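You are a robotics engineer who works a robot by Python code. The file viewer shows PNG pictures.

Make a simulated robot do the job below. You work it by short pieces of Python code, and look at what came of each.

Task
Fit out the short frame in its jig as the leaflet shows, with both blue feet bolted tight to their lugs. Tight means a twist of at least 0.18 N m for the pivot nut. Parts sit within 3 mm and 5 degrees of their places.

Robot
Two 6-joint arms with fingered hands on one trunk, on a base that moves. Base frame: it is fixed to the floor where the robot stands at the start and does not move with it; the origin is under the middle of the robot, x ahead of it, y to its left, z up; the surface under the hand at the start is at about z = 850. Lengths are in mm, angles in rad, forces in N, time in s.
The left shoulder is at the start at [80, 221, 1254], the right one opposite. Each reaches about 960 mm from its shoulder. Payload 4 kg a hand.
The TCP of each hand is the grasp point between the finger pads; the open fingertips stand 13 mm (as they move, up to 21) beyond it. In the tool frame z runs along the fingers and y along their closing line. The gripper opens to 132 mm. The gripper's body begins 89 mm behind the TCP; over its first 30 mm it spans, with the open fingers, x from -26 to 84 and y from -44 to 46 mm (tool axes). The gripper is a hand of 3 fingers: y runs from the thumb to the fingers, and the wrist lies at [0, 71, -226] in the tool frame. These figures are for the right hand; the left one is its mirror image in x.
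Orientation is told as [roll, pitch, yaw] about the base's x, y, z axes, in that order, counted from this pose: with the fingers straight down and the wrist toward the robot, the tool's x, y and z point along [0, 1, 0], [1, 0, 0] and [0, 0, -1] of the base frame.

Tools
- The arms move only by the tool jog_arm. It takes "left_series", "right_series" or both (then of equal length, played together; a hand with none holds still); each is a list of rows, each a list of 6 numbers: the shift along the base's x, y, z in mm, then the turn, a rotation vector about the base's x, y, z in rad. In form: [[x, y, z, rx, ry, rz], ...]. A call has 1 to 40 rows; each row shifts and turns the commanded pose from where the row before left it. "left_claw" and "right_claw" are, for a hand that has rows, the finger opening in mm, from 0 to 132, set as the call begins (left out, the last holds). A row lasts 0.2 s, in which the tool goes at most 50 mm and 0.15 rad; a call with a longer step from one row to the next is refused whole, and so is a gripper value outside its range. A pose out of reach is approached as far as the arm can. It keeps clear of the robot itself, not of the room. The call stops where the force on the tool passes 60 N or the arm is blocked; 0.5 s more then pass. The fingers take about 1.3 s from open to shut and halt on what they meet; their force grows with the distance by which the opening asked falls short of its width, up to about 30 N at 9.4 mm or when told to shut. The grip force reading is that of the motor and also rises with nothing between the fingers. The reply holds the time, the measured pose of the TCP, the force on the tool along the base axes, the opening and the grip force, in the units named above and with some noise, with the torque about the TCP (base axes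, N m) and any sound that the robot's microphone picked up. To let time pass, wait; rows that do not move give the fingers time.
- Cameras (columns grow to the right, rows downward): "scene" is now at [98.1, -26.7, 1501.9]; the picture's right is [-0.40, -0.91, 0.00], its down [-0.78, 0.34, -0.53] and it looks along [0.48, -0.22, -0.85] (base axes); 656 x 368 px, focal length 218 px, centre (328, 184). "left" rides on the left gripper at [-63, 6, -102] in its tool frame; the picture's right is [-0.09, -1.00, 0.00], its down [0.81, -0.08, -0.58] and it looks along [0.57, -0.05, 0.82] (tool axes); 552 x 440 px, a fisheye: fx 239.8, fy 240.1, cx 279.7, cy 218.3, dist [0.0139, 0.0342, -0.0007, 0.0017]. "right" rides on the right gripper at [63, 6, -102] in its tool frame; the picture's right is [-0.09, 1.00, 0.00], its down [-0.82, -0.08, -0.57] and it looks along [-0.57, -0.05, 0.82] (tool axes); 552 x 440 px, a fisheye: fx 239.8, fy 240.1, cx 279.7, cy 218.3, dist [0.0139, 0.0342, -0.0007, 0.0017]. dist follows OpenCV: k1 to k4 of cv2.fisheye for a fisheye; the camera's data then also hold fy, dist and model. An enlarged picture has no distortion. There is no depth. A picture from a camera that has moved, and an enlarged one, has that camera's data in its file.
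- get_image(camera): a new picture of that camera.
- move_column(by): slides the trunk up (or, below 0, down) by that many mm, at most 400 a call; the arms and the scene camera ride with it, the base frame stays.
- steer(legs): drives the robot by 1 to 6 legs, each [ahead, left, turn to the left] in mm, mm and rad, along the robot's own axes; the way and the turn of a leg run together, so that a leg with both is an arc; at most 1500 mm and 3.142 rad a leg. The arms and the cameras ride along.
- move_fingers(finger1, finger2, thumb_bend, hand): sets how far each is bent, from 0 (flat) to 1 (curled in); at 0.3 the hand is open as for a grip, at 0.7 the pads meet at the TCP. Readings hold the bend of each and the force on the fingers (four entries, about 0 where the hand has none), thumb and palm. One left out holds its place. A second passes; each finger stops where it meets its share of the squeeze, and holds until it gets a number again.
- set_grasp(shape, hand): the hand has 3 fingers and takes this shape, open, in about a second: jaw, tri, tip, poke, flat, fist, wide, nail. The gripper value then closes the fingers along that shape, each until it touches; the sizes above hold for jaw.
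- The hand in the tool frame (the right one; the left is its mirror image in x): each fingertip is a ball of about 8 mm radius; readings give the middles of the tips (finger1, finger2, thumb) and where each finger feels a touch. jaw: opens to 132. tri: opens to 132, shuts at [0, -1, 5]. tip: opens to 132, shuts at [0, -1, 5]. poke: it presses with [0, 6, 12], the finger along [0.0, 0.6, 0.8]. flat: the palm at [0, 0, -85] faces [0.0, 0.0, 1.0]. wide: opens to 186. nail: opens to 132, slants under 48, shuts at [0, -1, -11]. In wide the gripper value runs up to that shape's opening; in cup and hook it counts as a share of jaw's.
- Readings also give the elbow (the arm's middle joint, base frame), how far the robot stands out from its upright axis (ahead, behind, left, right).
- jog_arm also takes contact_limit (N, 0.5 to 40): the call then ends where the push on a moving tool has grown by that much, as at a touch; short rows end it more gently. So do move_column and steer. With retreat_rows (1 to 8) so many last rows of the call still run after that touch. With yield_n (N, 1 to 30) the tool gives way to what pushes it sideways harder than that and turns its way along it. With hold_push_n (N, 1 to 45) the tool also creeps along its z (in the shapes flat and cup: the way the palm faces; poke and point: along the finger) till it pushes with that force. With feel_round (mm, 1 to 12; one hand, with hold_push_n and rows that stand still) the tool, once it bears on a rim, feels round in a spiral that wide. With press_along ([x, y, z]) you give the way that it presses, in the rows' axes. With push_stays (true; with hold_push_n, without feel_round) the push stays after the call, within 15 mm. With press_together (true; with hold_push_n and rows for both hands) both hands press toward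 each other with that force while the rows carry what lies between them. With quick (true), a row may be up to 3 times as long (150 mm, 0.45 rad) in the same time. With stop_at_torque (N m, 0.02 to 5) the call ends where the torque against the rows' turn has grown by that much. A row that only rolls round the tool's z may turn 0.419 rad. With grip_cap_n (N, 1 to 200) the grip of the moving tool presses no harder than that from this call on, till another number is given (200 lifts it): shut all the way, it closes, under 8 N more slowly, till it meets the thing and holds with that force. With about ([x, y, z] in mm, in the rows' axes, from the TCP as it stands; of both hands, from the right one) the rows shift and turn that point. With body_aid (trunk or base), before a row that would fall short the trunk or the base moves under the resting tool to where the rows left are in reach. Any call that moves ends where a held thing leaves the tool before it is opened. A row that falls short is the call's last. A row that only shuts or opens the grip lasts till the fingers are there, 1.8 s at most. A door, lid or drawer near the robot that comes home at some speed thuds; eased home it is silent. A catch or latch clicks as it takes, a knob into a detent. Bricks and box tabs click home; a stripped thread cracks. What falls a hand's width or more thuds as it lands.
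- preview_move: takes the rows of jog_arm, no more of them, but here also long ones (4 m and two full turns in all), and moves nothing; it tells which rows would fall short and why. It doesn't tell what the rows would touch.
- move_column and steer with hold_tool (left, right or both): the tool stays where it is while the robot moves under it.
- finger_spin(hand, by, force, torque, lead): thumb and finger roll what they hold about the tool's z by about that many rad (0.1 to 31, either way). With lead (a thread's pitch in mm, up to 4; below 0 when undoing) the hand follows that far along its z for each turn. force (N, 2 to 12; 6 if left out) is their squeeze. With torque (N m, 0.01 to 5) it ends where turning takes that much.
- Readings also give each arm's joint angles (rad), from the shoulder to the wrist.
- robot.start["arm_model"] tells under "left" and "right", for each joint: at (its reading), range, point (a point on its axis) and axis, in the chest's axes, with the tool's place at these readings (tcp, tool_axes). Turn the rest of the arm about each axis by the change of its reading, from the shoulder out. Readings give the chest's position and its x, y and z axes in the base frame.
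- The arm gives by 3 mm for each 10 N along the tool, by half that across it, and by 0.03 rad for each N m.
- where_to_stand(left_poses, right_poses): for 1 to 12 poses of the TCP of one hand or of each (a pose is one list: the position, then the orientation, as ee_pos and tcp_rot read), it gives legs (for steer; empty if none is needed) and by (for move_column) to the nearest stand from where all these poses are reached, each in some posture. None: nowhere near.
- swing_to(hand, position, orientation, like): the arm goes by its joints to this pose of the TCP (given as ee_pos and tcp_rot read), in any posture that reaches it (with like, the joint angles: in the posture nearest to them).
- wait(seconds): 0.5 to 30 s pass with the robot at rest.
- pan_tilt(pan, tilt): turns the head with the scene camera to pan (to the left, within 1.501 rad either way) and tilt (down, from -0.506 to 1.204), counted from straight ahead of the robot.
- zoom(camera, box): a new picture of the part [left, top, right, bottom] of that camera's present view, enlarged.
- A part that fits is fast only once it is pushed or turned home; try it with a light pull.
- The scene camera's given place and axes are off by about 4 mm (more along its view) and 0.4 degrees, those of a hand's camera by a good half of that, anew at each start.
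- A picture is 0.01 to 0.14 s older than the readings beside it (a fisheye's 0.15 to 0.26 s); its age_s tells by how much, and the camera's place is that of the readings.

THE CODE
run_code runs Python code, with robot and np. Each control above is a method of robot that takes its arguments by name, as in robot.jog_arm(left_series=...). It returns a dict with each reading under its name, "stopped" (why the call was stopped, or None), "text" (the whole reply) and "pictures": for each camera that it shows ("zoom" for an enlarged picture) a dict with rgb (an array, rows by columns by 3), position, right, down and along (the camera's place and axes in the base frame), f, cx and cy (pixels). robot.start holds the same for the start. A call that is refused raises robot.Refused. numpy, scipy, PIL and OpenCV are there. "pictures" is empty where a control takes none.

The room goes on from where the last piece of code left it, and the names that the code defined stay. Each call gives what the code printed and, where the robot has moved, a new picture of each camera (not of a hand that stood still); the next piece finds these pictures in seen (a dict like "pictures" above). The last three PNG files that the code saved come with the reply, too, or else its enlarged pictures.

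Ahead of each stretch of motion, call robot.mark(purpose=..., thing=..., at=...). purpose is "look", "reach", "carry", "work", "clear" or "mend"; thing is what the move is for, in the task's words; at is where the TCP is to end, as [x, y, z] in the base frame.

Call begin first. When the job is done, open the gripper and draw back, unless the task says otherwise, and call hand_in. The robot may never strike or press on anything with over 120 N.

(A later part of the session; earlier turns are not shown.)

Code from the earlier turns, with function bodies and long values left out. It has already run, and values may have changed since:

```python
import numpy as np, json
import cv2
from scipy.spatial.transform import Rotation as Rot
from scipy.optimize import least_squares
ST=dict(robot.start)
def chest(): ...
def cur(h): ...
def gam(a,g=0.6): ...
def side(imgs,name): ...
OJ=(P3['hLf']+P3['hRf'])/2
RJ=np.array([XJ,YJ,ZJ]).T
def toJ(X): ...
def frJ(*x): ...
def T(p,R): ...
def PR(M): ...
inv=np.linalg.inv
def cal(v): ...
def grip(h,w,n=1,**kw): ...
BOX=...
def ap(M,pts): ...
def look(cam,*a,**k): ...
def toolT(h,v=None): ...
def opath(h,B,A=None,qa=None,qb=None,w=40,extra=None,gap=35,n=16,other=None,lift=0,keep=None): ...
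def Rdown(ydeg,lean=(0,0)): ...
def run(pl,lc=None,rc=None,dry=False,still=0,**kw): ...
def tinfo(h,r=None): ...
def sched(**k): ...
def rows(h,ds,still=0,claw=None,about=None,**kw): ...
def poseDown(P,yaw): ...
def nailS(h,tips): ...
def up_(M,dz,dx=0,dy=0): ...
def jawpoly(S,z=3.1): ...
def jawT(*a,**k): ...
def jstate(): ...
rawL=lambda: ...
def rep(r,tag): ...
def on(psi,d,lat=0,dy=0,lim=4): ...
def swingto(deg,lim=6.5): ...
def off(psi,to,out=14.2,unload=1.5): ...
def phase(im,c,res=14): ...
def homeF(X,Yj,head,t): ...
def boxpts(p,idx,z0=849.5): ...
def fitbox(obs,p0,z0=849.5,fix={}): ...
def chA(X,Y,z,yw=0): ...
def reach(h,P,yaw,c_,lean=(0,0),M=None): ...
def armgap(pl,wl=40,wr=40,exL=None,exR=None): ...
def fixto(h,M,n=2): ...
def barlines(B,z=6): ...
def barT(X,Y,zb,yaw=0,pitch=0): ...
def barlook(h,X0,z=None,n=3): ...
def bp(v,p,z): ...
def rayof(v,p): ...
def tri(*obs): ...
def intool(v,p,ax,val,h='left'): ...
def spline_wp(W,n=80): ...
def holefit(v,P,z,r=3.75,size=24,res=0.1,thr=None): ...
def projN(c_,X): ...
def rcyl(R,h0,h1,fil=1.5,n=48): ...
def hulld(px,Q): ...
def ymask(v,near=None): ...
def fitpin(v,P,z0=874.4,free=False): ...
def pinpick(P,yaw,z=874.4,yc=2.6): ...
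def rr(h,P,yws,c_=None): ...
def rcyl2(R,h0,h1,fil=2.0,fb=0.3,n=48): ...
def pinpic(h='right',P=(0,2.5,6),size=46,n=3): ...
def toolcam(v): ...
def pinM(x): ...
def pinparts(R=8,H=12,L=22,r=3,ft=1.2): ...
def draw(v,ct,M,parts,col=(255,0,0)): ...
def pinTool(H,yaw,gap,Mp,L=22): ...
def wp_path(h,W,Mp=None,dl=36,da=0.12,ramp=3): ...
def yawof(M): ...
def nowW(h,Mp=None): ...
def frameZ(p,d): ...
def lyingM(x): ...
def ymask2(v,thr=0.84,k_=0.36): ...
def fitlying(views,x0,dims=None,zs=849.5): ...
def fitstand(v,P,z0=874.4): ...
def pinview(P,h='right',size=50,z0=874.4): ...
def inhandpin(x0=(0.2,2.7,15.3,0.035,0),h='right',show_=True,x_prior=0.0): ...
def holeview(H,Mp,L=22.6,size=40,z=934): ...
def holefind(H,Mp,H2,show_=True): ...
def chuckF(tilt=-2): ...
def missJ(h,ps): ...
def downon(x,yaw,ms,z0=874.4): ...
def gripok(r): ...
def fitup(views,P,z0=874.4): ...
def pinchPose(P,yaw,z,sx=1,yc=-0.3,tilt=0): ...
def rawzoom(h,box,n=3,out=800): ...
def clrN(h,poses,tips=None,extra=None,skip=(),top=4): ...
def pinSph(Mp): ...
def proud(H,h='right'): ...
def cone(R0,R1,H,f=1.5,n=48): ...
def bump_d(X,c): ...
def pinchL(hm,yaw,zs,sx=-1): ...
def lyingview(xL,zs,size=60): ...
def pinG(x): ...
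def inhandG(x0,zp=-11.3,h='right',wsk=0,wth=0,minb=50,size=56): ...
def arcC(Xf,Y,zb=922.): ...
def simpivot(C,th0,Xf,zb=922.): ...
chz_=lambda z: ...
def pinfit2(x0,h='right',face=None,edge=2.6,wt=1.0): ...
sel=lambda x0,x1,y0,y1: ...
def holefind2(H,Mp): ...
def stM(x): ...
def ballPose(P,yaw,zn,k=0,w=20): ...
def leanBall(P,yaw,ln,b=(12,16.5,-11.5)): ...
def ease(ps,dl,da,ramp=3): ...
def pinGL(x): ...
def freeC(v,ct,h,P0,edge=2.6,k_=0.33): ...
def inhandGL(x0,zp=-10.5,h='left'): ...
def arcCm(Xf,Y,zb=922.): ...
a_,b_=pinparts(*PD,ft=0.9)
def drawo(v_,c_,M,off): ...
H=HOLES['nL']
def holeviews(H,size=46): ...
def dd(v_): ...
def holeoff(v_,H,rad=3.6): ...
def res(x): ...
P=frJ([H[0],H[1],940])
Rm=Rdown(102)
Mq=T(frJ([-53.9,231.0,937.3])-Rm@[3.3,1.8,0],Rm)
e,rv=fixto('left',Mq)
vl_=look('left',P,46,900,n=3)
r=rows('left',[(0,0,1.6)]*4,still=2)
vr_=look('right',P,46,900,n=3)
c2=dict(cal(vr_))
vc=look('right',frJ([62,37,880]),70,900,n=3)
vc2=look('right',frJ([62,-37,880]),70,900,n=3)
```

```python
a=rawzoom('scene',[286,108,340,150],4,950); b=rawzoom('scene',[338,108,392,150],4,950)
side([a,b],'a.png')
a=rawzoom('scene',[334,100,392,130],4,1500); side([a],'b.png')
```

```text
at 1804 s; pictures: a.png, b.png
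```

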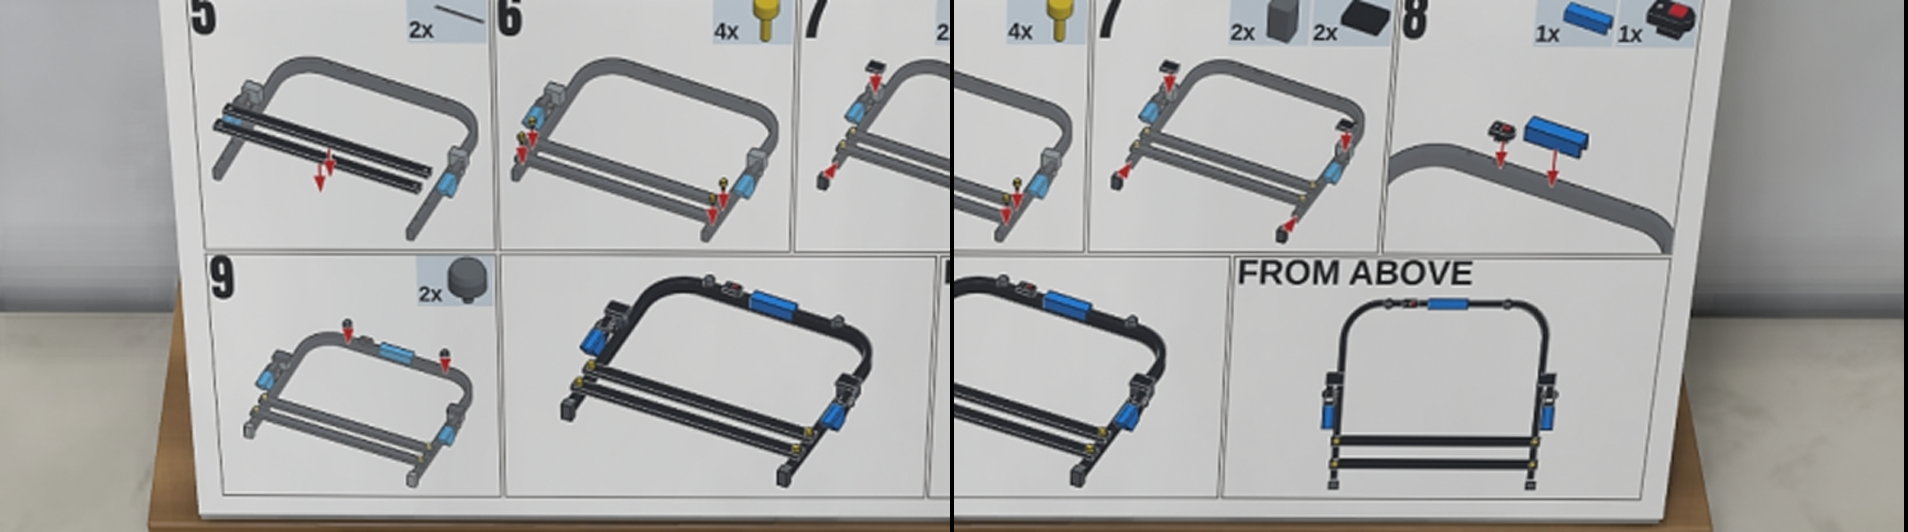

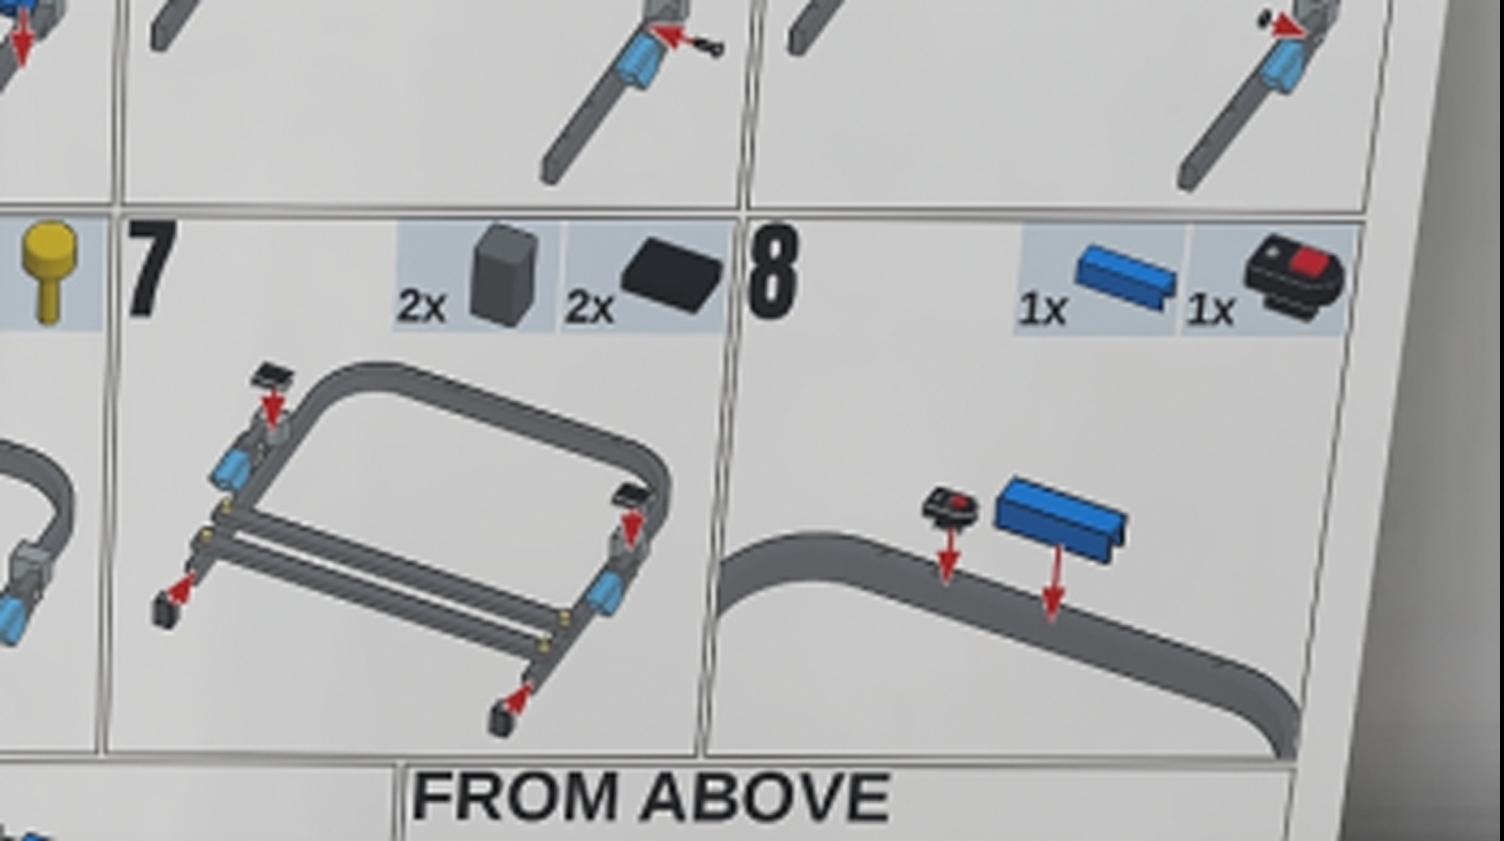

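```python
def rbox(lo,hi,r=1.5):
    P=[]; lo=np.array(lo,float); hi=np.array(hi,float); D=[np.array(d,float) for d in((1,0,0),(0,1,0),(0,0,1),(1,1,0),(1,0,1),(0,1,1),(1,1,1))]
    for s in np.array(np.meshgrid([-1,1],[-1,1],[-1,1])).T.reshape(-1,3):
        c=np.where(s>0,hi-r,lo+r)
        for d in D: P.append(c+s*d/np.linalg.norm(d)*r)
    return np.array(P)
def greymask(v,thr=6):
    im=cv2.GaussianBlur(v['rgb'].astype(np.float32),(0,0),1.5); m=((im[...,0]-im[...,2])<thr).astype(np.uint8); m=cv2.morphologyEx(m,cv2.MORPH_OPEN,np.ones((9,9),np.uint8))
    n,lab,st,cen=cv2.connectedComponentsWithStats(m); k=lab[450,450] or 1+np.argmax(st[1:,4]); c=max(cv2.findContours((lab==k).astype(np.uint8),0,1)[0],key=len)[:,0]; return c.astype(float)+0.5
def capM(x): return T(frJ([x[0],x[1],861]),RJ@Rot.from_rotvec([0,0,x[2]]).as_matrix())
cA,cB=greymask(vc,9)[::6],greymask(vc2,9)[::6]
OA=np.array([(278,387),(462,297),(464,418),(253,518)],float); OB=np.array([(1230,352),(1420,293),(1565,360),(1345,430)],float)-[904,0]
def res(x):
    L,Wd,Ht,wi,z0_,z1_=x[6:12]; b=rbox([-L/2,-Wd/2,0],[L/2,Wd/2,Ht],1.5); o=np.array([[L/2,wi/2,z0_],[L/2,-wi/2,z0_],[L/2,-wi/2,z1_],[L/2,wi/2,z1_]])
    return np.r_[hulld(projN(cal(vc),ap(capM(x[:3]),b)),cA),hulld(projN(cal(vc2),ap(capM(x[3:6]),b)),cB),3*(projN(cal(vc),ap(capM(x[:3]),o))-OA).ravel(),3*(projN(cal(vc2),ap(capM(x[3:6]),o))-OB).ravel()]
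s=least_squares(res,[62,37,0,62,-37,0,22,20,38,16,2,36],loss='soft_l1',f_scale=2); xc=s.x; print(xc.round(2),np.degrees(xc[[2,5]]).round(1),np.sqrt(np.mean(s.fun**2)))
b=rbox([-xc[6]/2,-xc[7]/2,0],[xc[6]/2,xc[7]/2,xc[8]],1.5)
side([draw(vc,cal(vc),capM(xc[:3]),[b]),draw(vc2,cal(vc2),capM(xc[3:6]),[b])],'a.png')
v1=look('left',frJ([-100,230,910]),70,900,n=3); v2=look('scene',frJ([-100,-230,910]),70,900,n=4); side([gam(v1['rgb'],0.6),gam(v2['rgb'],0.6)],'b.png')
```

```text
[ 59.15  41.81  -0.01  59.14 -39.    -0.01  19.68  21.66  40.49  16.71   3.89  36.27] [-0.5 -0.4] 9.07249462661754
at 1804 s; pictures: a.png, b.png
```

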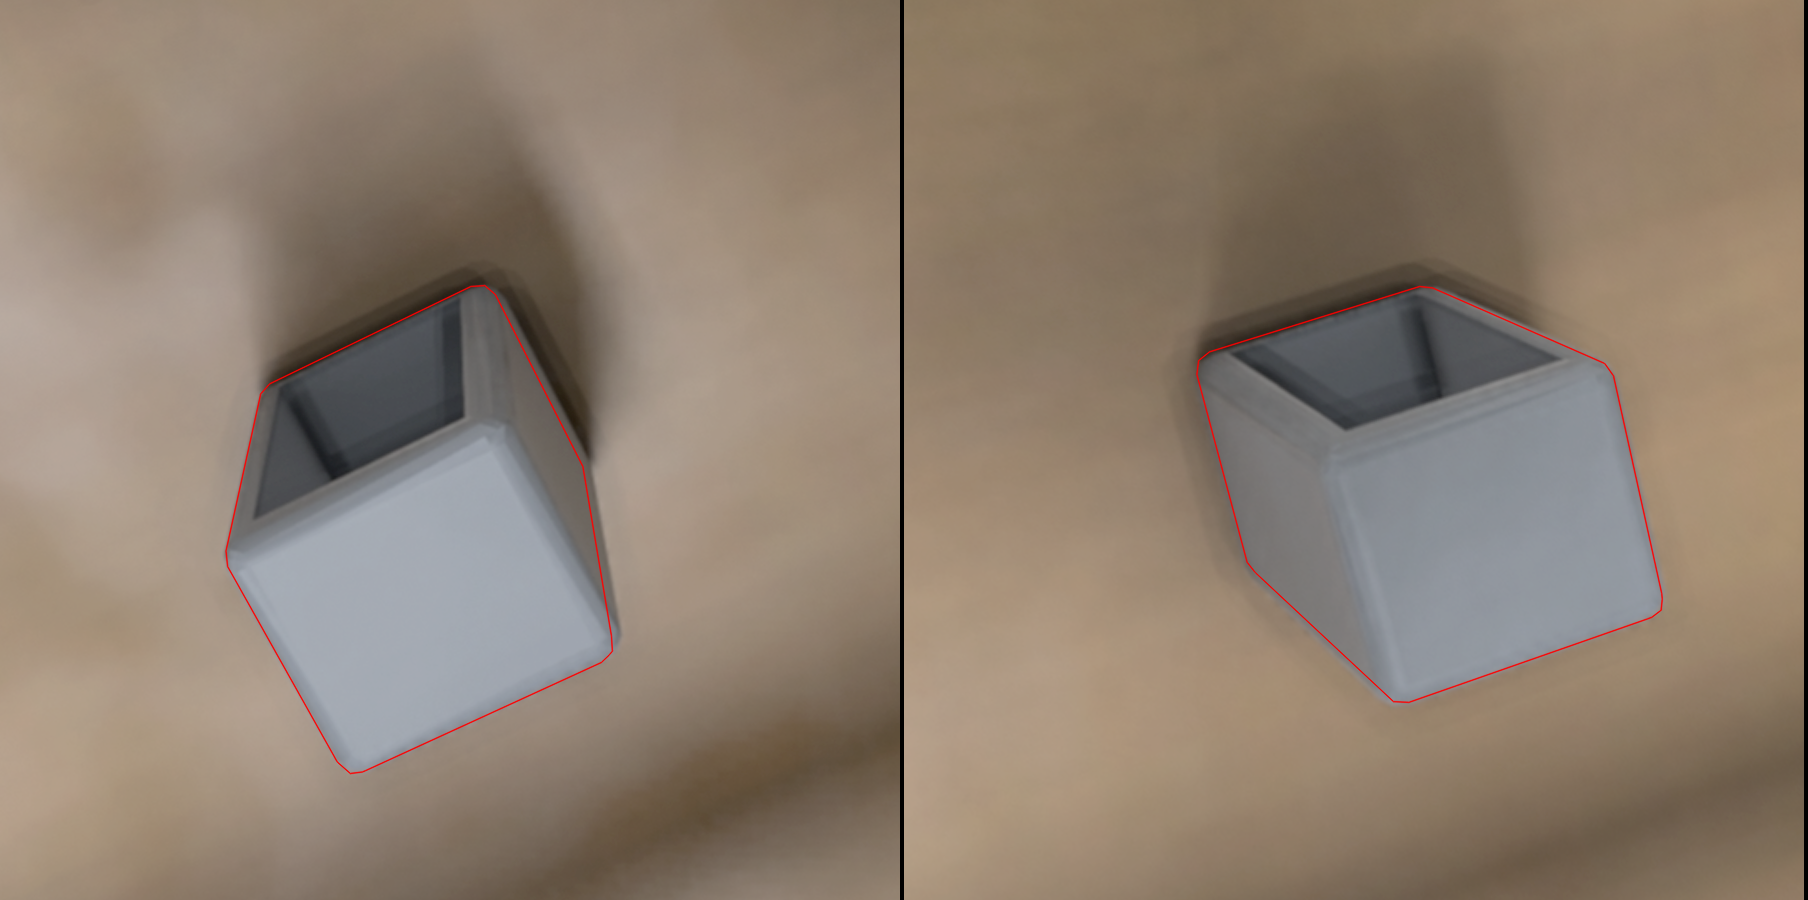

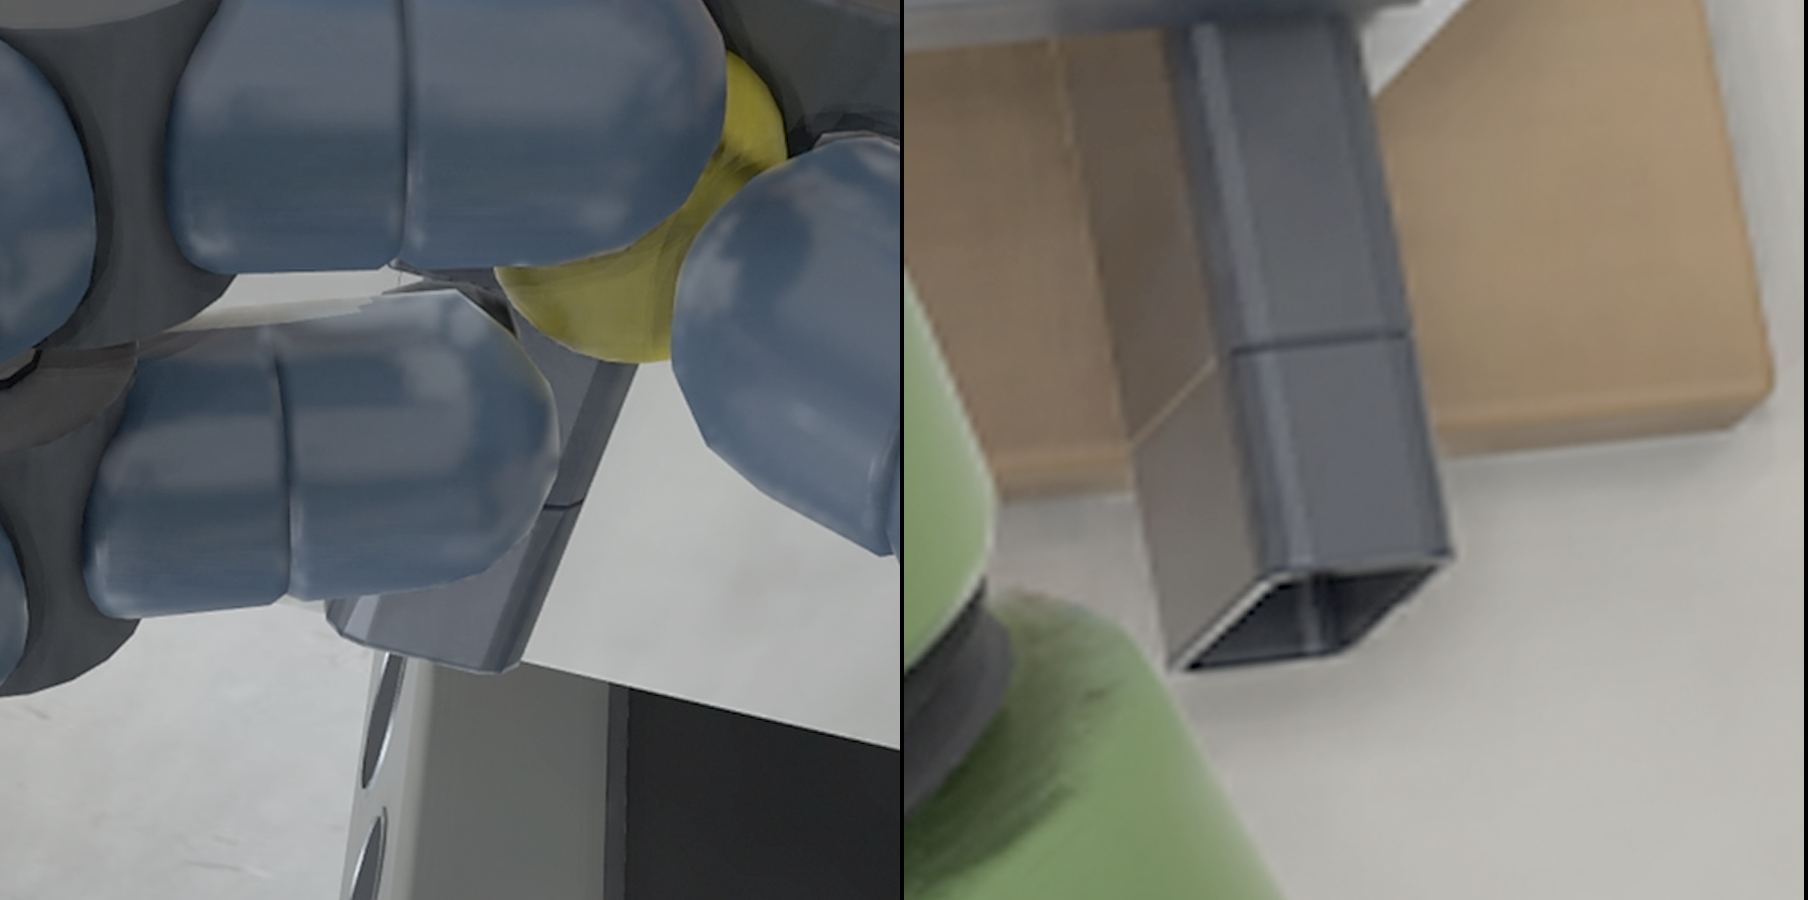

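```python
ch=chest(); print(toJ(ch[0]))
for P,yw in(([-35,410,905],157),([-20,410,905],150),([-10,400,905],148),([-35,400,905],145)):
    print(P,yw,reach('left',P,yw,ch))
MwL=poseDown([-15,405,905],150); m,qbL=reach('left',None,150,ch,M=MwL)
p1,Rl=cur('left'); psL=ease([(p1,Rl)]+opath('left',PR(MwL),A=(p1+RJ@[0,0,16],Rl),qb=np.array(qbL),w=32,gap=28,lift=20),28,0.12,3)
tipsL32=[[-12,23.5,-11],[12,23.5,-11],[0,-25,-12]]; tipsR32=[[12,23.5,-11],[-12,23.5,-11],[0,-25,-12]]
def capPose(X,Y,zb,yaw,dyaw=0): Rm=Rdown(yaw+dyaw); return T(frJ([X,Y,zb])-Rm@[0,-0.7,-11.5],Rm)
Mg=capPose(xc[0],xc[1],881,270,-0.4); W0=nowW('right'); Pg=toJ(Mg[:3,3])
psR=wp_path('right',[W0,[Pg[0]+0.5,Pg[1]-1,940,262],[Pg[0],Pg[1],Pg[2]+40,269.6]],dl=16,da=0.1,ramp=3)
pl=sched(left=(psL,0),right=(psR,2)); print(len(psL),len(psR),[toJ(p).round().tolist() for p,_ in psL[::2]]); clrN('left',psL[2:],tipsL32); clrN('right',psR+[PR(Mg)],tipsR32,top=6); print(min(armgap(pl))); run(pl,dry=True)
```

```text
[-405.69   50.68 1467.1 ]
[-35, 410, 905] 157 (0.2, [0.63, -0.26, 0.0, 2.04, 0.59, -1.41, 2.12])
[-20, 410, 905] 150 (0.26, [0.62, -0.2, 0.0, 1.99, 0.63, -1.48, 2.04])
[-10, 400, 905] 148 (0.27, [0.57, -0.19, 0.0, 1.98, 0.62, -1.47, 2.05])
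[-35, 400, 905] 145 (0.22, [0.63, -0.24, 0.0, 2.02, 0.65, -1.53, 1.97])
13 9 [[-52.0, 231.0, 939.0], [-49.0, 232.0, 958.0], [-20.0, 258.0, 985.0], [-6.0, 307.0, 979.0], [-7.0, 352.0, 949.0], [-12.0, 389.0, 918.0], [-15.0, 405.0, 905.0]]
 clear left [('pinnL', (17.0, 0, 56)), ('bar2', (24.6, 0, 58)), ('stopsL', (27.3, 0, 55)), ('pinfL', (33.2, 1, 57))]
 clear right [('caps', (-9.0, 9, 6)), ('board', (7.9, 9, 53)), ('table', (18.9, 9, 53)), ('bar1', (22.4, 9, 25)), ('spanner', (41.0, 9, 2)), ('key', (60.6, 9, 5))]
127
 left: 12 rows, ik err 0.0000, margins [1.27 0.16 0.31 2.13 0.23 0.94], end q [ 0.59 -0.2   0.    1.99  0.62 -1.46  2.06], elbow zmin 1092
 right: 12 rows, ik err 0.0000, margins [1.49 0.53 0.66 2.22 0.49 0.59], end q [-0.35  0.09  0.    1.7   0.65 -1.52  1.99], elbow zmin 1096
every row is in reach
at 1804 s; pictures: scene
```

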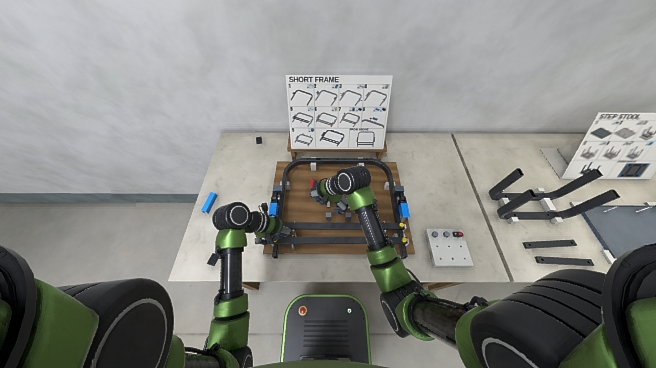

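```python
BOX.pop('caps'); BOX['capR']=([49,-50.5,860],[69.5,-27.5,901.5]); clrN('right',[PR(up_(Mg,2))],[[12,22.5,-11],[-12,22.5,-11],[0,-24,-12]])
robot.mark(purpose="reach", thing="left grey end cap", at=Mg[:3,3].round(1).tolist())
r=run(pl,lc=30,rc=30,still=3); ms=missJ('right',psR); tinfo('right',r)
vc3=look('right',frJ([60,41,882]),64,900,n=3)
side([draw(vc3,cal(vc3),capM(xc[:3]),[b])],'a.png')
vl_=look('left',frJ([-105,230,905]),70,900,n=4); tb=rbox([-110,222.6,888],[-68,238.6,922],1.5); side([draw(vl_,cal(vl_),T(OJ,RJ),[tb])],'b.png')
```

```text
clear right [('board', (9.9, 0, 53)), ('capR', (10.4, 0, 8)), ('table', (20.9, 0, 53)), ('bar1', (22.4, 0, 25))]
 left: 12 rows, ik err 0.0000, margins [1.27 0.16 0.31 2.13 0.23 0.94], end q [ 0.59 -0.2   0.    1.99  0.62 -1.46  2.06], elbow zmin 1092
 right: 12 rows, ik err 0.0000, margins [1.49 0.53 0.66 2.22 0.49 0.59], end q [-0.35  0.09  0.    1.7   0.65 -1.52  1.99], elbow zmin 1096
t=1807.2 stop=None
 left J[-15.3, 405.6, 905.1] F(J)[0.4, -0.7, 0.4] T(J)[0.02, 0.02, -0.02] w 30.0 gf 0.1 q [0.6, -0.21, 2.0, 0.62, -1.47, 2.06]
 right J[58.0, 40.9, 909.0] F(J)[-0.5, -0.3, 0.1] T(J)[-0.05, -0.01, 0.0] w 29.1 gf 0.1 q [-0.35, 0.08, 1.72, 0.65, -1.52, 1.99]
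  >> stops so far: 1
  left J [-15.3 405.6 905.1]  miss(J) [-0.3  0.6  0.1] rot miss [ 4.  0. -3.]
  right J [ 58.   40.9 909. ]  miss(J) [-0.8 -0.3 -0.2] rot miss [0. 2. 2.]
  tipsJ [[70.5, 18.0, 920.4], [46.4, 17.8, 920.3], [58.6, 65.2, 921.8]] TCP [ 58.6  41.1 909.5]
   [] tips [[12.0, 23.0, -10.9], [-12.1, 23.3, -10.8], [-0.1, -24.1, -12.3]] F [0.0, 0.0, 0.1, 0.0, 0.1, 0.0]
at 1807 s; pictures: scene, right, left, a.png, b.png
```

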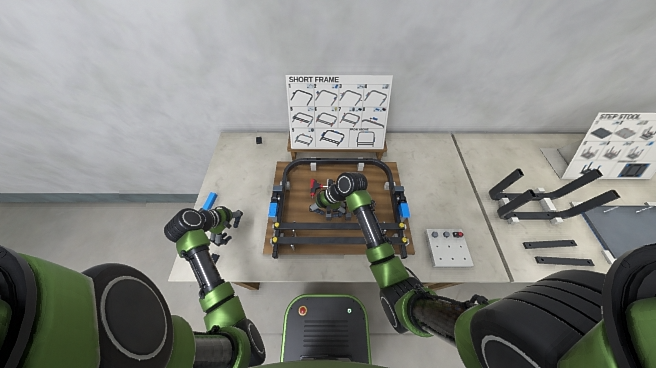

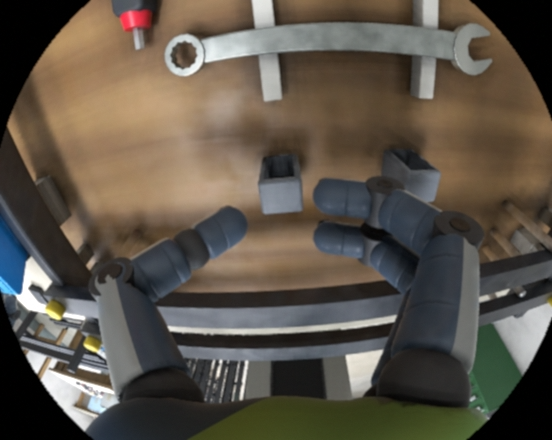

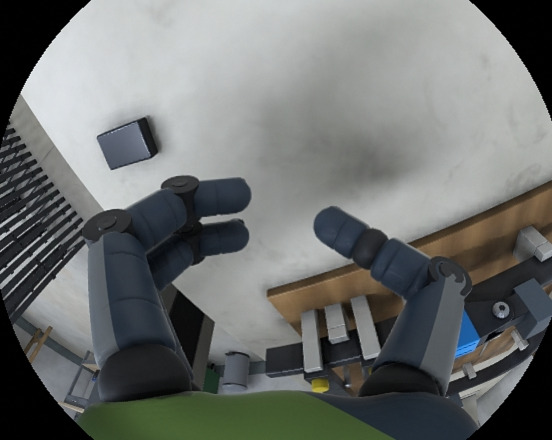

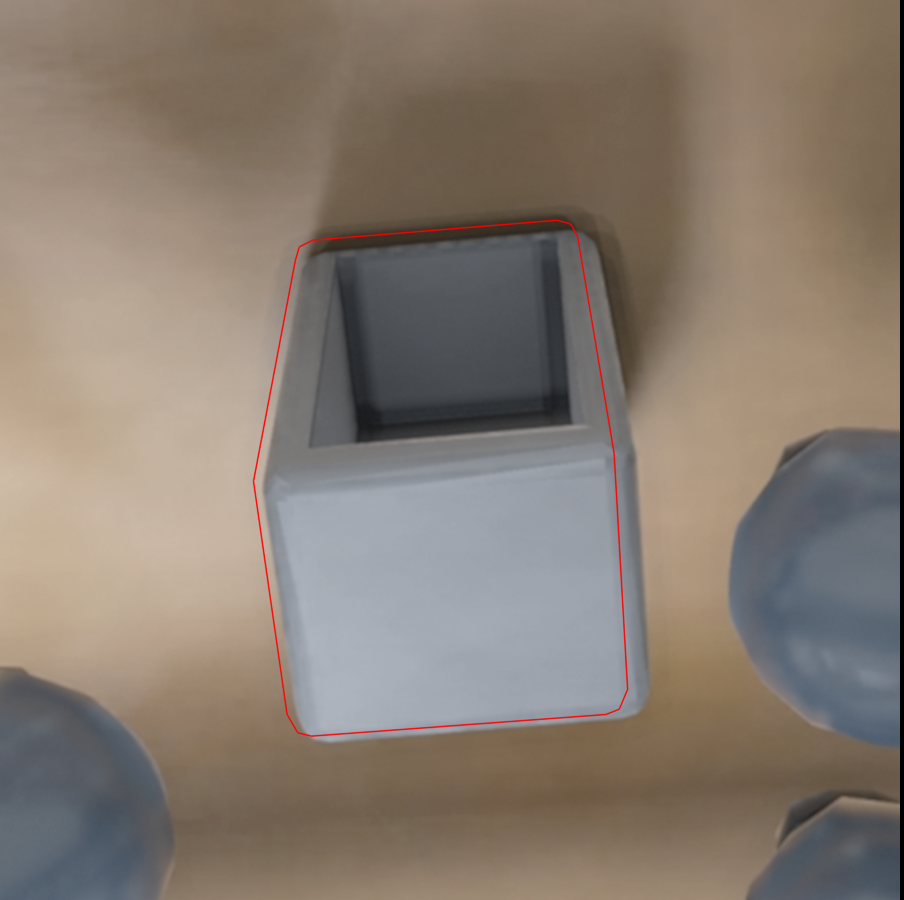

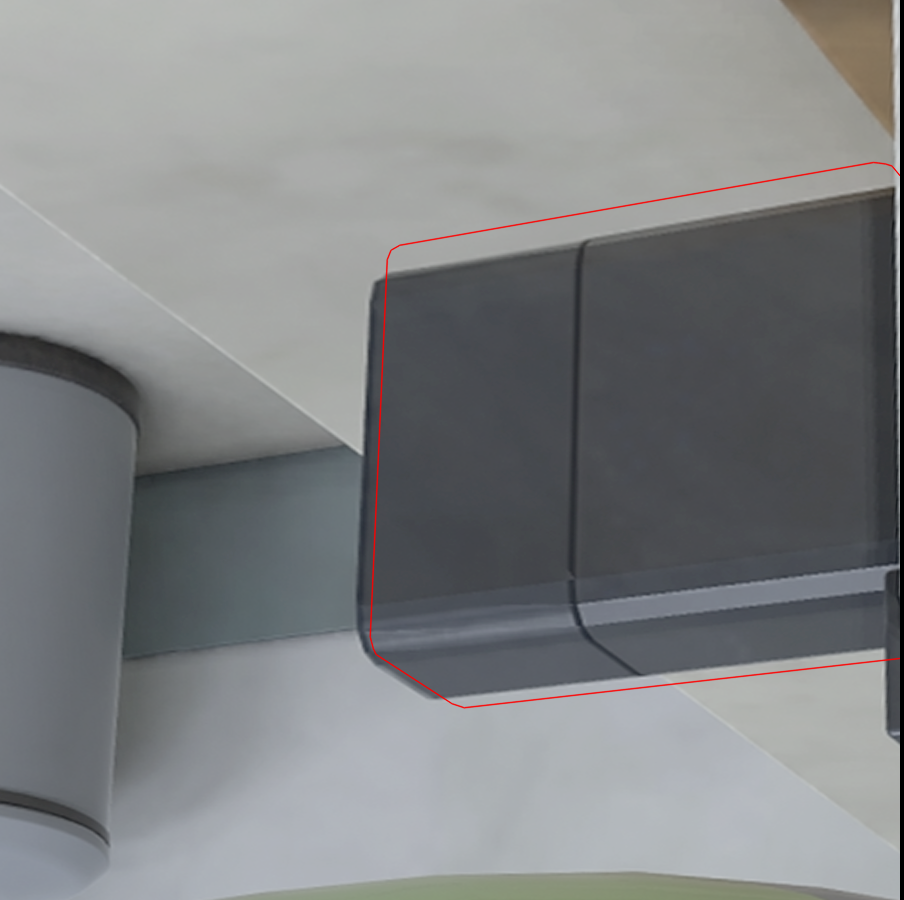

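```python
S3=np.array([(301,265),(283,370),(265,472),(266,500),(281,612),(296,712),(335,742),(480,730),(625,718),(649,690),(642,570),(634,455),(617,350),(598,248),(570,230),(450,240),(325,249)],float); O3=np.array([(335,253),(555,237),(588,424),(309,447)],float)
S1=np.array([(260,400),(243,478),(227,548),(235,575),(290,668),(342,760),(368,770),(490,712),(612,655),(620,630),(607,545),(594,468),(548,380),(500,295),(475,286),(375,335),(272,385)],float)
S2=np.array([(1199,375),(1224,478),(1247,568),(1318,634),(1385,698),(1410,702),(1530,660),(1652,616),(1662,598),(1640,488),(1616,378),(1600,361),(1520,325),(1438,289),(1415,289),(1312,320),(1210,353)],float)-[904,0]
def capparts(L,Wd,Ht,wi,hi,r): return rbox([-L/2,-Wd/2,0],[L/2,Wd/2,Ht],r),np.array([[L/2,wi/2,Ht/2-hi/2],[L/2,-wi/2,Ht/2-hi/2],[L/2,-wi/2,Ht/2+hi/2],[L/2,wi/2,Ht/2+hi/2]])
def res(x):
    b,o=capparts(*x[9:15]); out=[]
    for k,(v_,S_,O_) in enumerate(((vc,S1,OA),(vc2,S2,OB),(vc3,S3,O3))):
        M=capM(x[3*k:3*k+3]); c_=cal(v_); out+=[hulld(projN(c_,ap(M,b)),S_),(projN(c_,ap(M,o))-O_).ravel()]
    return np.concatenate(out)
s=least_squares(res,[59,42,0,59,-39,0,59,41,0,20,22,39,16.8,33,1.5],loss='soft_l1',f_scale=1.5); xc=s.x; print(xc.round(2),np.degrees(xc[[2,5,8]]).round(1),np.sqrt(np.mean(s.fun**2)))
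CD=xc[9:15].copy(); cb,co=capparts(*CD)
side([cv2.resize(draw(v_,cal(v_),capM(xc[3*k:3*k+3]),[cb,co]),(640,640),interpolation=cv2.INTER_AREA) for k,v_ in enumerate((vc,vc2,vc3))],'a.png')
```

```text
[ 58.93  41.54   0.    58.91 -39.13  -0.01  58.24  40.95  -0.01  20.15  22.57  39.85  16.8   32.85   1.99] [ 0.2 -0.5 -0.4] 1.5293029694288138
at 1807 s; pictures: a.png
```

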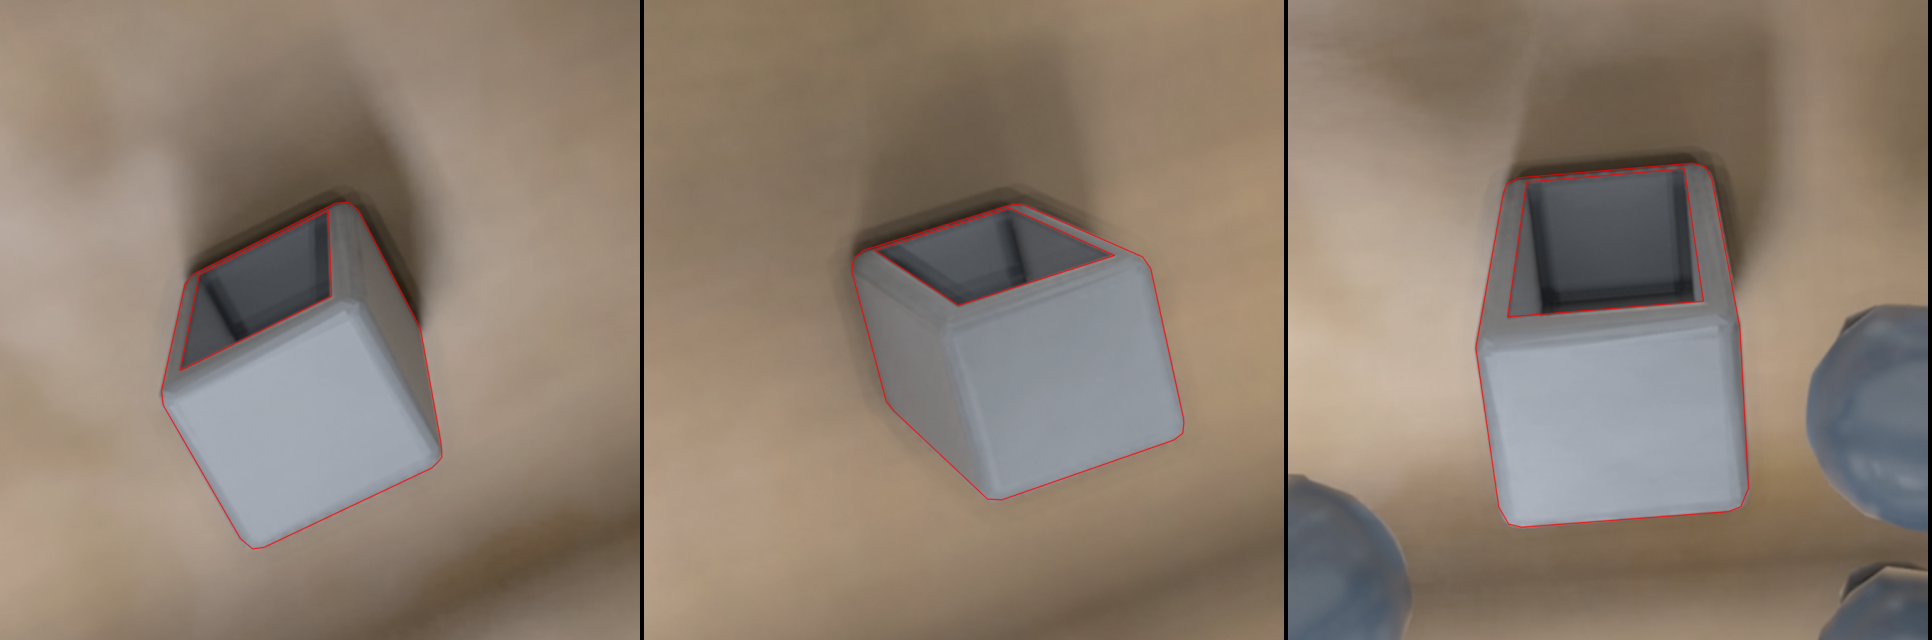

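```python
Mg=capPose(xc[6],xc[7],882,270,-0.3); e,rv=fixto('right',Mg); d=e+0.6*ms*[1,1,0]
r=rows('right',[(d[0]*.4,d[1]*.4,d[2]*.12,*(rv/2)),(d[0]*.4,d[1]*.4,d[2]*.24,*(rv/2)),(d[0]*.2,d[1]*.2,d[2]*.28),(0,0,d[2]*.24),(0,0,d[2]*.12)],still=3); tinfo('right',r)
def edgefit(v,c_,M0,segs,hull=None,free=(0,1,2,3,4,5),w=(14,6,3),prior=None,mask=None):
    """snap model edges (and the hull's outline) to the picture; returns the pose"""
    im=cv2.GaussianBlur(gam(v['rgb'],0.7).astype(np.float32),(0,0),1.3); M=M0.copy(); free=list(free)
    from scipy.ndimage import map_coordinates
    from scipy.spatial import ConvexHull
    for ww in w:
        S=list(segs)
        if hull is not None:
            px=projN(c_,ap(M,hull)); vx=ConvexHull(px).vertices
            S+=[(hull[i],hull[j]) for i,j in zip(vx,np.roll(vx,-1)) if np.linalg.norm(px[i]-px[j])>40]
        X=[];Q=[];N=[]
        for a,b_ in S:
            pa,pb=projN(c_,ap(M,[a,b_])); n_=max(3,int(np.linalg.norm(pb-pa)/12)); t=(pb-pa)/np.linalg.norm(pb-pa); nr=np.array([-t[1],t[0]])
            for s in np.linspace(0.08,0.92,n_):
                P=np.array(a)*(1-s)+np.array(b_)*s; p=projN(c_,ap(M,[P]))[0]
                if mask is not None and not mask(p,P): continue
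                u=np.arange(-ww-1,ww+1.01,0.5); G=p-0.5+u[:,None,None]*nr+np.arange(-4,5,2)[None,:,None]*t
                if G.min()<1 or G.max()>im.shape[0]-2: continue
                val=np.stack([map_coordinates(im[...,k],[G[...,1],G[...,0]],order=1).mean(1) for k in range(3)],1); g=np.linalg.norm(val[4:]-val[:-4],axis=1); k=g.argmax()
                if g[k]>3.5 and 0<k<len(g)-1: X.append(P);Q.append(p+u[k+2]*nr);N.append(nr)
        X,Q,N=map(np.array,(X,Q,N))
        def MM(x): y=np.zeros(6); y[free]=x; return M@T(y[:3],Rot.from_rotvec(y[3:]).as_matrix())
        def res(x):
            o=((projN(c_,ap(MM(x),X))-Q)*N).sum(1)
            return o if prior is None else np.r_[o,prior(MM(x))]
        s=least_squares(res,np.zeros(len(free)),loss='cauchy',f_scale=1.5,x_scale=np.array([1,1,1,.03,.03,.03])[free]); M=MM(s.x)
    return M,Q,float(np.median(np.abs(s.fun)))
cb0,co0=cb-[0,0,CD[2]/2],co-[0,0,CD[2]/2]; csegs=[(co0[i],co0[(i+1)%4]) for i in range(4)]
def notfinger(ct,h,edge=2.5):
    S=nailS(h,ST[h+'_fingertips'])[:42]; q=projN(ct,S[:,:3]); dist=np.linalg.norm(S[:,:3]-ct['position'],axis=1); rad=(S[:,3]+edge)*ct['f']/dist
    return lambda p,P:(np.linalg.norm(q-p,axis=1)>rad).all()
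def capinhand(h,M0,prior=None):
    Mt=toolT(h); v=look(h,ap(Mt@M0,[[0,0,2]])[0],60,900,n=4); ct=toolcam(v); Mt=toolT(h,v)
    M,Q,e=edgefit(v,ct,M0,csegs,cb0,mask=notfinger(ct,h),prior=prior); W=Mt@M
    print(' cap in tool',M[:3,3].round(2),'J',toJ(W[:3,3]).round(2),'turn(J)',np.degrees(Rot.from_matrix(RJ.T@W[:3,:3]).as_rotvec()).round(1),'err',round(e,2))
    o=draw(v,ct,M,[cb0,co0])
    for p in Q: cv2.circle(o,(int(p[0]),int(p[1])),2,(0,255,0),-1)
    return M,o
Mc0=inv(toolT('right'))@up_(capM(xc[6:9]),CD[2]/2); Mcap,o=capinhand('right',Mc0); side([o],'a.png')
```

```text
to go [ -0.1  -0.7 -38.8] [ 1. -2. -0.]
t=1808.9 stop=None
 right J[57.7, 40.5, 869.1] F(J)[-0.3, 0.2, 0.0] T(J)[-0.01, 0.03, -0.06] w 29.1 gf 0.1 q [-0.35, 0.07, 1.61, 0.65, -1.43, 1.92]
  >> stops so far: 1
  tipsJ [[70.0, 17.2, 880.2], [45.9, 17.1, 880.1], [58.2, 64.4, 881.6]] TCP [ 58.1  40.3 869.3]
   [] tips [[12.0, 23.0, -10.9], [-12.1, 23.3, -10.8], [-0.1, -24.1, -12.3]] F [0.0, 0.1, 0.0, 0.1, 0.1, 0.1]
 cap in tool [  0.27  -0.92 -11.46] J [ 58.44  41.23 880.75] turn(J) [-0.2 -1.3 -0.2] err 0.6
at 1809 s; pictures: scene, right, a.png
```

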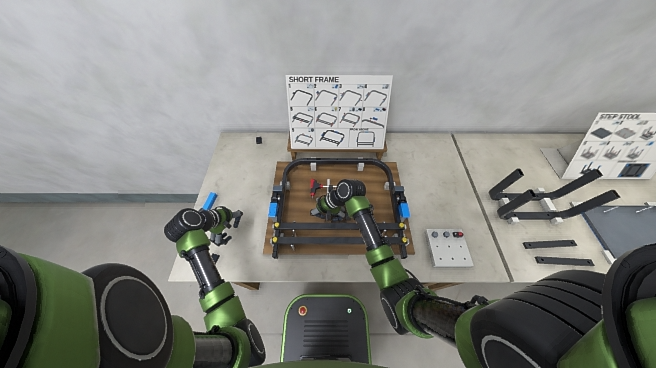

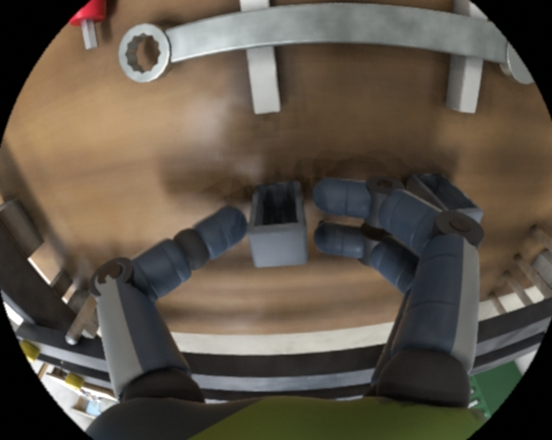

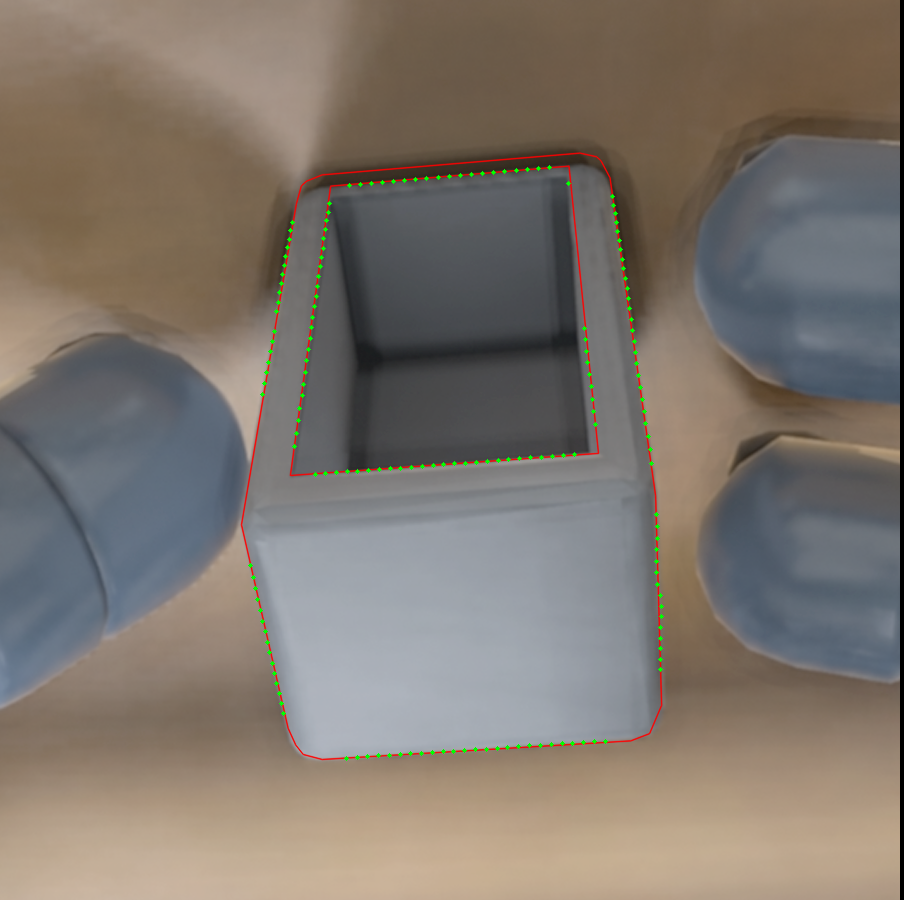

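```python
csegs=[(co0[i],co0[(i+1)%4]) for i in(1,2,3)]
r=grip('right',0,2,grip_cap_n=7); tinfo('right',r)
r=grip('right',0,2,grip_cap_n=16); tinfo('right',r)
Mcap,o=capinhand('right',Mc0); side([o],'a.png')
```

```text
t=1810.1 stop=None
 right J[57.7, 40.5, 869.1] F(J)[0.4, -0.6, -0.6] T(J)[-0.02, -0.01, -0.01] w 19.0 gf 6.8 q [-0.35, 0.07, 1.61, 0.65, -1.43, 1.92]
  >> stops so far: 1
  tips [[11.8, 18.6, -11.7], [-11.6, 16.7, -11.7], [0.4, -18.2, -13.5]] forces [2.8, 2.6, 0.0, 0.0, 5.5, 0.1]
  tipsJ [[69.9, 21.6, 881.0], [46.5, 23.7, 881.0], [58.7, 58.5, 882.8]] TCP [ 58.2  40.3 869.3]
   ['right_touch: [[10.5, 11.9, -10.6], [-7.9, 11.8, -10.9], [-0.3, -10.5, -12.3]]'] tips [[11.8, 18.6, -11.7], [-11.6, 16.7, -11.7], [0.4, -18.2, -13.5]] F [2.8, 2.6, 0.0, 0.0, 5.5, 0.1]
t=1810.8 stop=None
 right J[57.7, 40.5, 869.1] F(J)[-0.2, -0.4, 0.5] T(J)[-0.03, -0.01, 0.02] w 18.9 gf 15.8 q [-0.35, 0.07, 1.61, 0.65, -1.43, 1.92]
  >> stops so far: 1
  tips [[11.8, 17.0, -10.9], [-11.6, 16.7, -11.7], [-0.1, -17.5, -14.1]] forces [6.6, 7.0, 0.0, 0.0, 13.7, 0.1]
  tipsJ [[69.9, 23.2, 880.2], [46.5, 23.7, 881.0], [58.2, 57.8, 883.4]] TCP [ 58.1  40.3 869.3]
   ['right_touch: [[10.8, 11.5, -12.3], [-8.5, 12.3, -9.6], [0.1, -10.0, -12.8]]'] tips [[11.8, 17.0, -10.9], [-11.6, 16.7, -11.7], [-0.1, -17.5, -14.1]] F [6.6, 7.0, 0.0, 0.0, 13.7, 0.1]
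 cap in tool [ -0.48  -0.12 -11.99] J [ 57.68  40.42 881.29] turn(J) [ 1.8 -0.6  4.9] err 0.51
at 1811 s; pictures: scene, right, a.png
```

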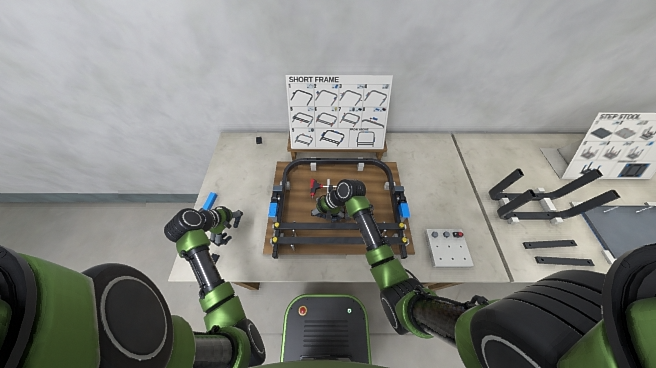

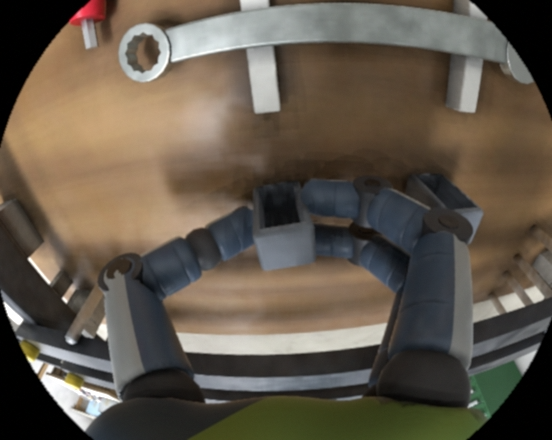

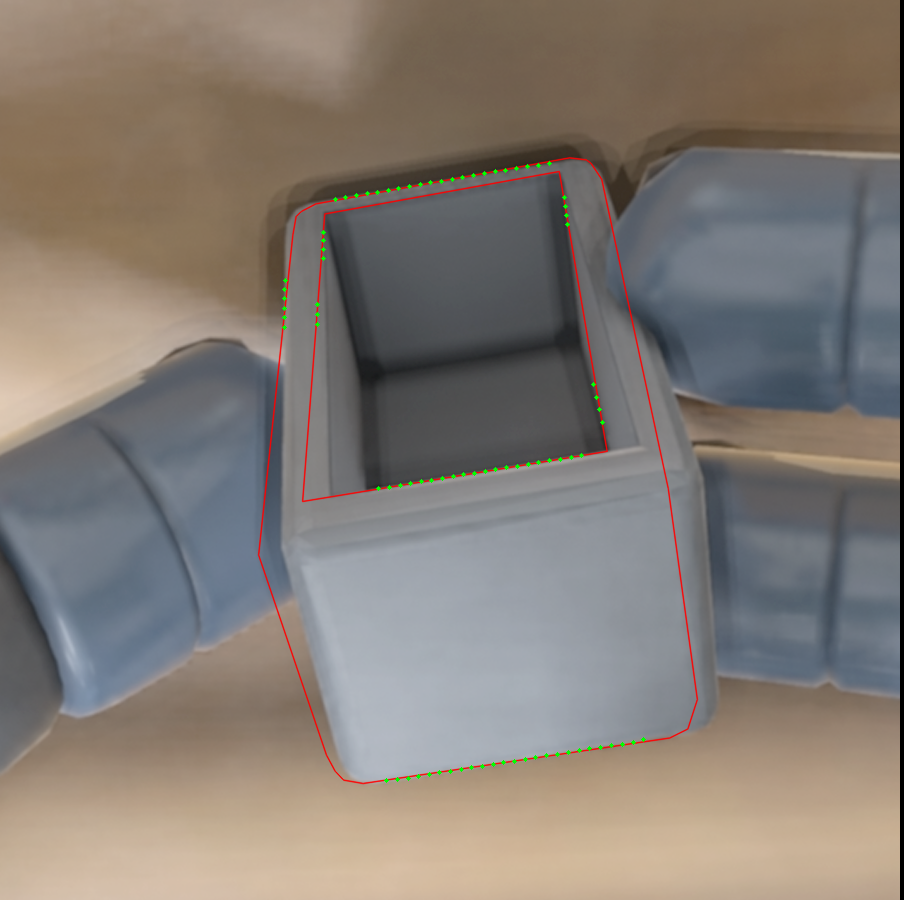

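```python
robot.mark(purpose="carry", thing="left grey end cap", at=frJ([-101,230.5,894.5]).tolist())
r=rows('right',[(0,0,3),(0,0,8),(0,0,12),(0,0,10),(0,0,5)],still=3); tinfo('right',r)
Mt=toolT('right'); v=look('right',ap(Mt@Mcap,[[0,0,2]])[0],60,900,n=4); im=gam(v['rgb'],0.7).copy()
for k in range(0,900,50): cv2.line(im,(k,0),(k,8 if k%100 else 16),(255,0,0),1); cv2.line(im,(0,k),(8 if k%100 else 16,k),(255,0,0),1)
Mi=Mcap@T([0,-0.5,0],Rot.from_rotvec(np.radians([3.5,0,0])).as_matrix())
def notfinger(ct,h,edge=2.5,zc=118):
    S=nailS(h,ST[h+'_fingertips'])[:42]; q=projN(ct,S[:,:3]); dist=np.linalg.norm(S[:,:3]-ct['position'],axis=1); rad=(S[:,3]+edge)*ct['f']/dist
    return lambda p,P:P[2]>8 or (np.linalg.norm(q-p,axis=1)>rad).all()
Mcap,o=capinhand('right',Mi); side([im,o],'a.png')
```

```text
t=1812.6 stop=None
 right J[57.4, 39.7, 908.4] F(J)[-0.2, -0.1, 0.0] T(J)[-0.02, 0.02, 0.04] w 19.0 gf 16.0 q [-0.35, 0.07, 1.72, 0.65, -1.52, 1.99]
  >> stops so far: 1
  tipsJ [[69.4, 22.4, 919.2], [46.0, 22.8, 920.1], [57.6, 57.1, 921.7]] TCP [ 57.6  39.4 908.3]
   ['right_touch: [[11.3, 11.3, -11.1], [-8.4, 12.1, -9.0], [0.3, -11.4, -12.2]]'] tips [[11.8, 17.0, -10.9], [-11.6, 16.7, -11.7], [-0.2, -17.7, -13.4]] F [6.4, 6.7, 0.0, 0.1, 13.1, 0.1]
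 cap in tool [ -0.58   0.13 -11.78] J [ 57.09  39.3  920.1 ] turn(J) [ 4.3 -0.3  2.6] err 0.17
at 1813 s; pictures: scene, right, a.png
```

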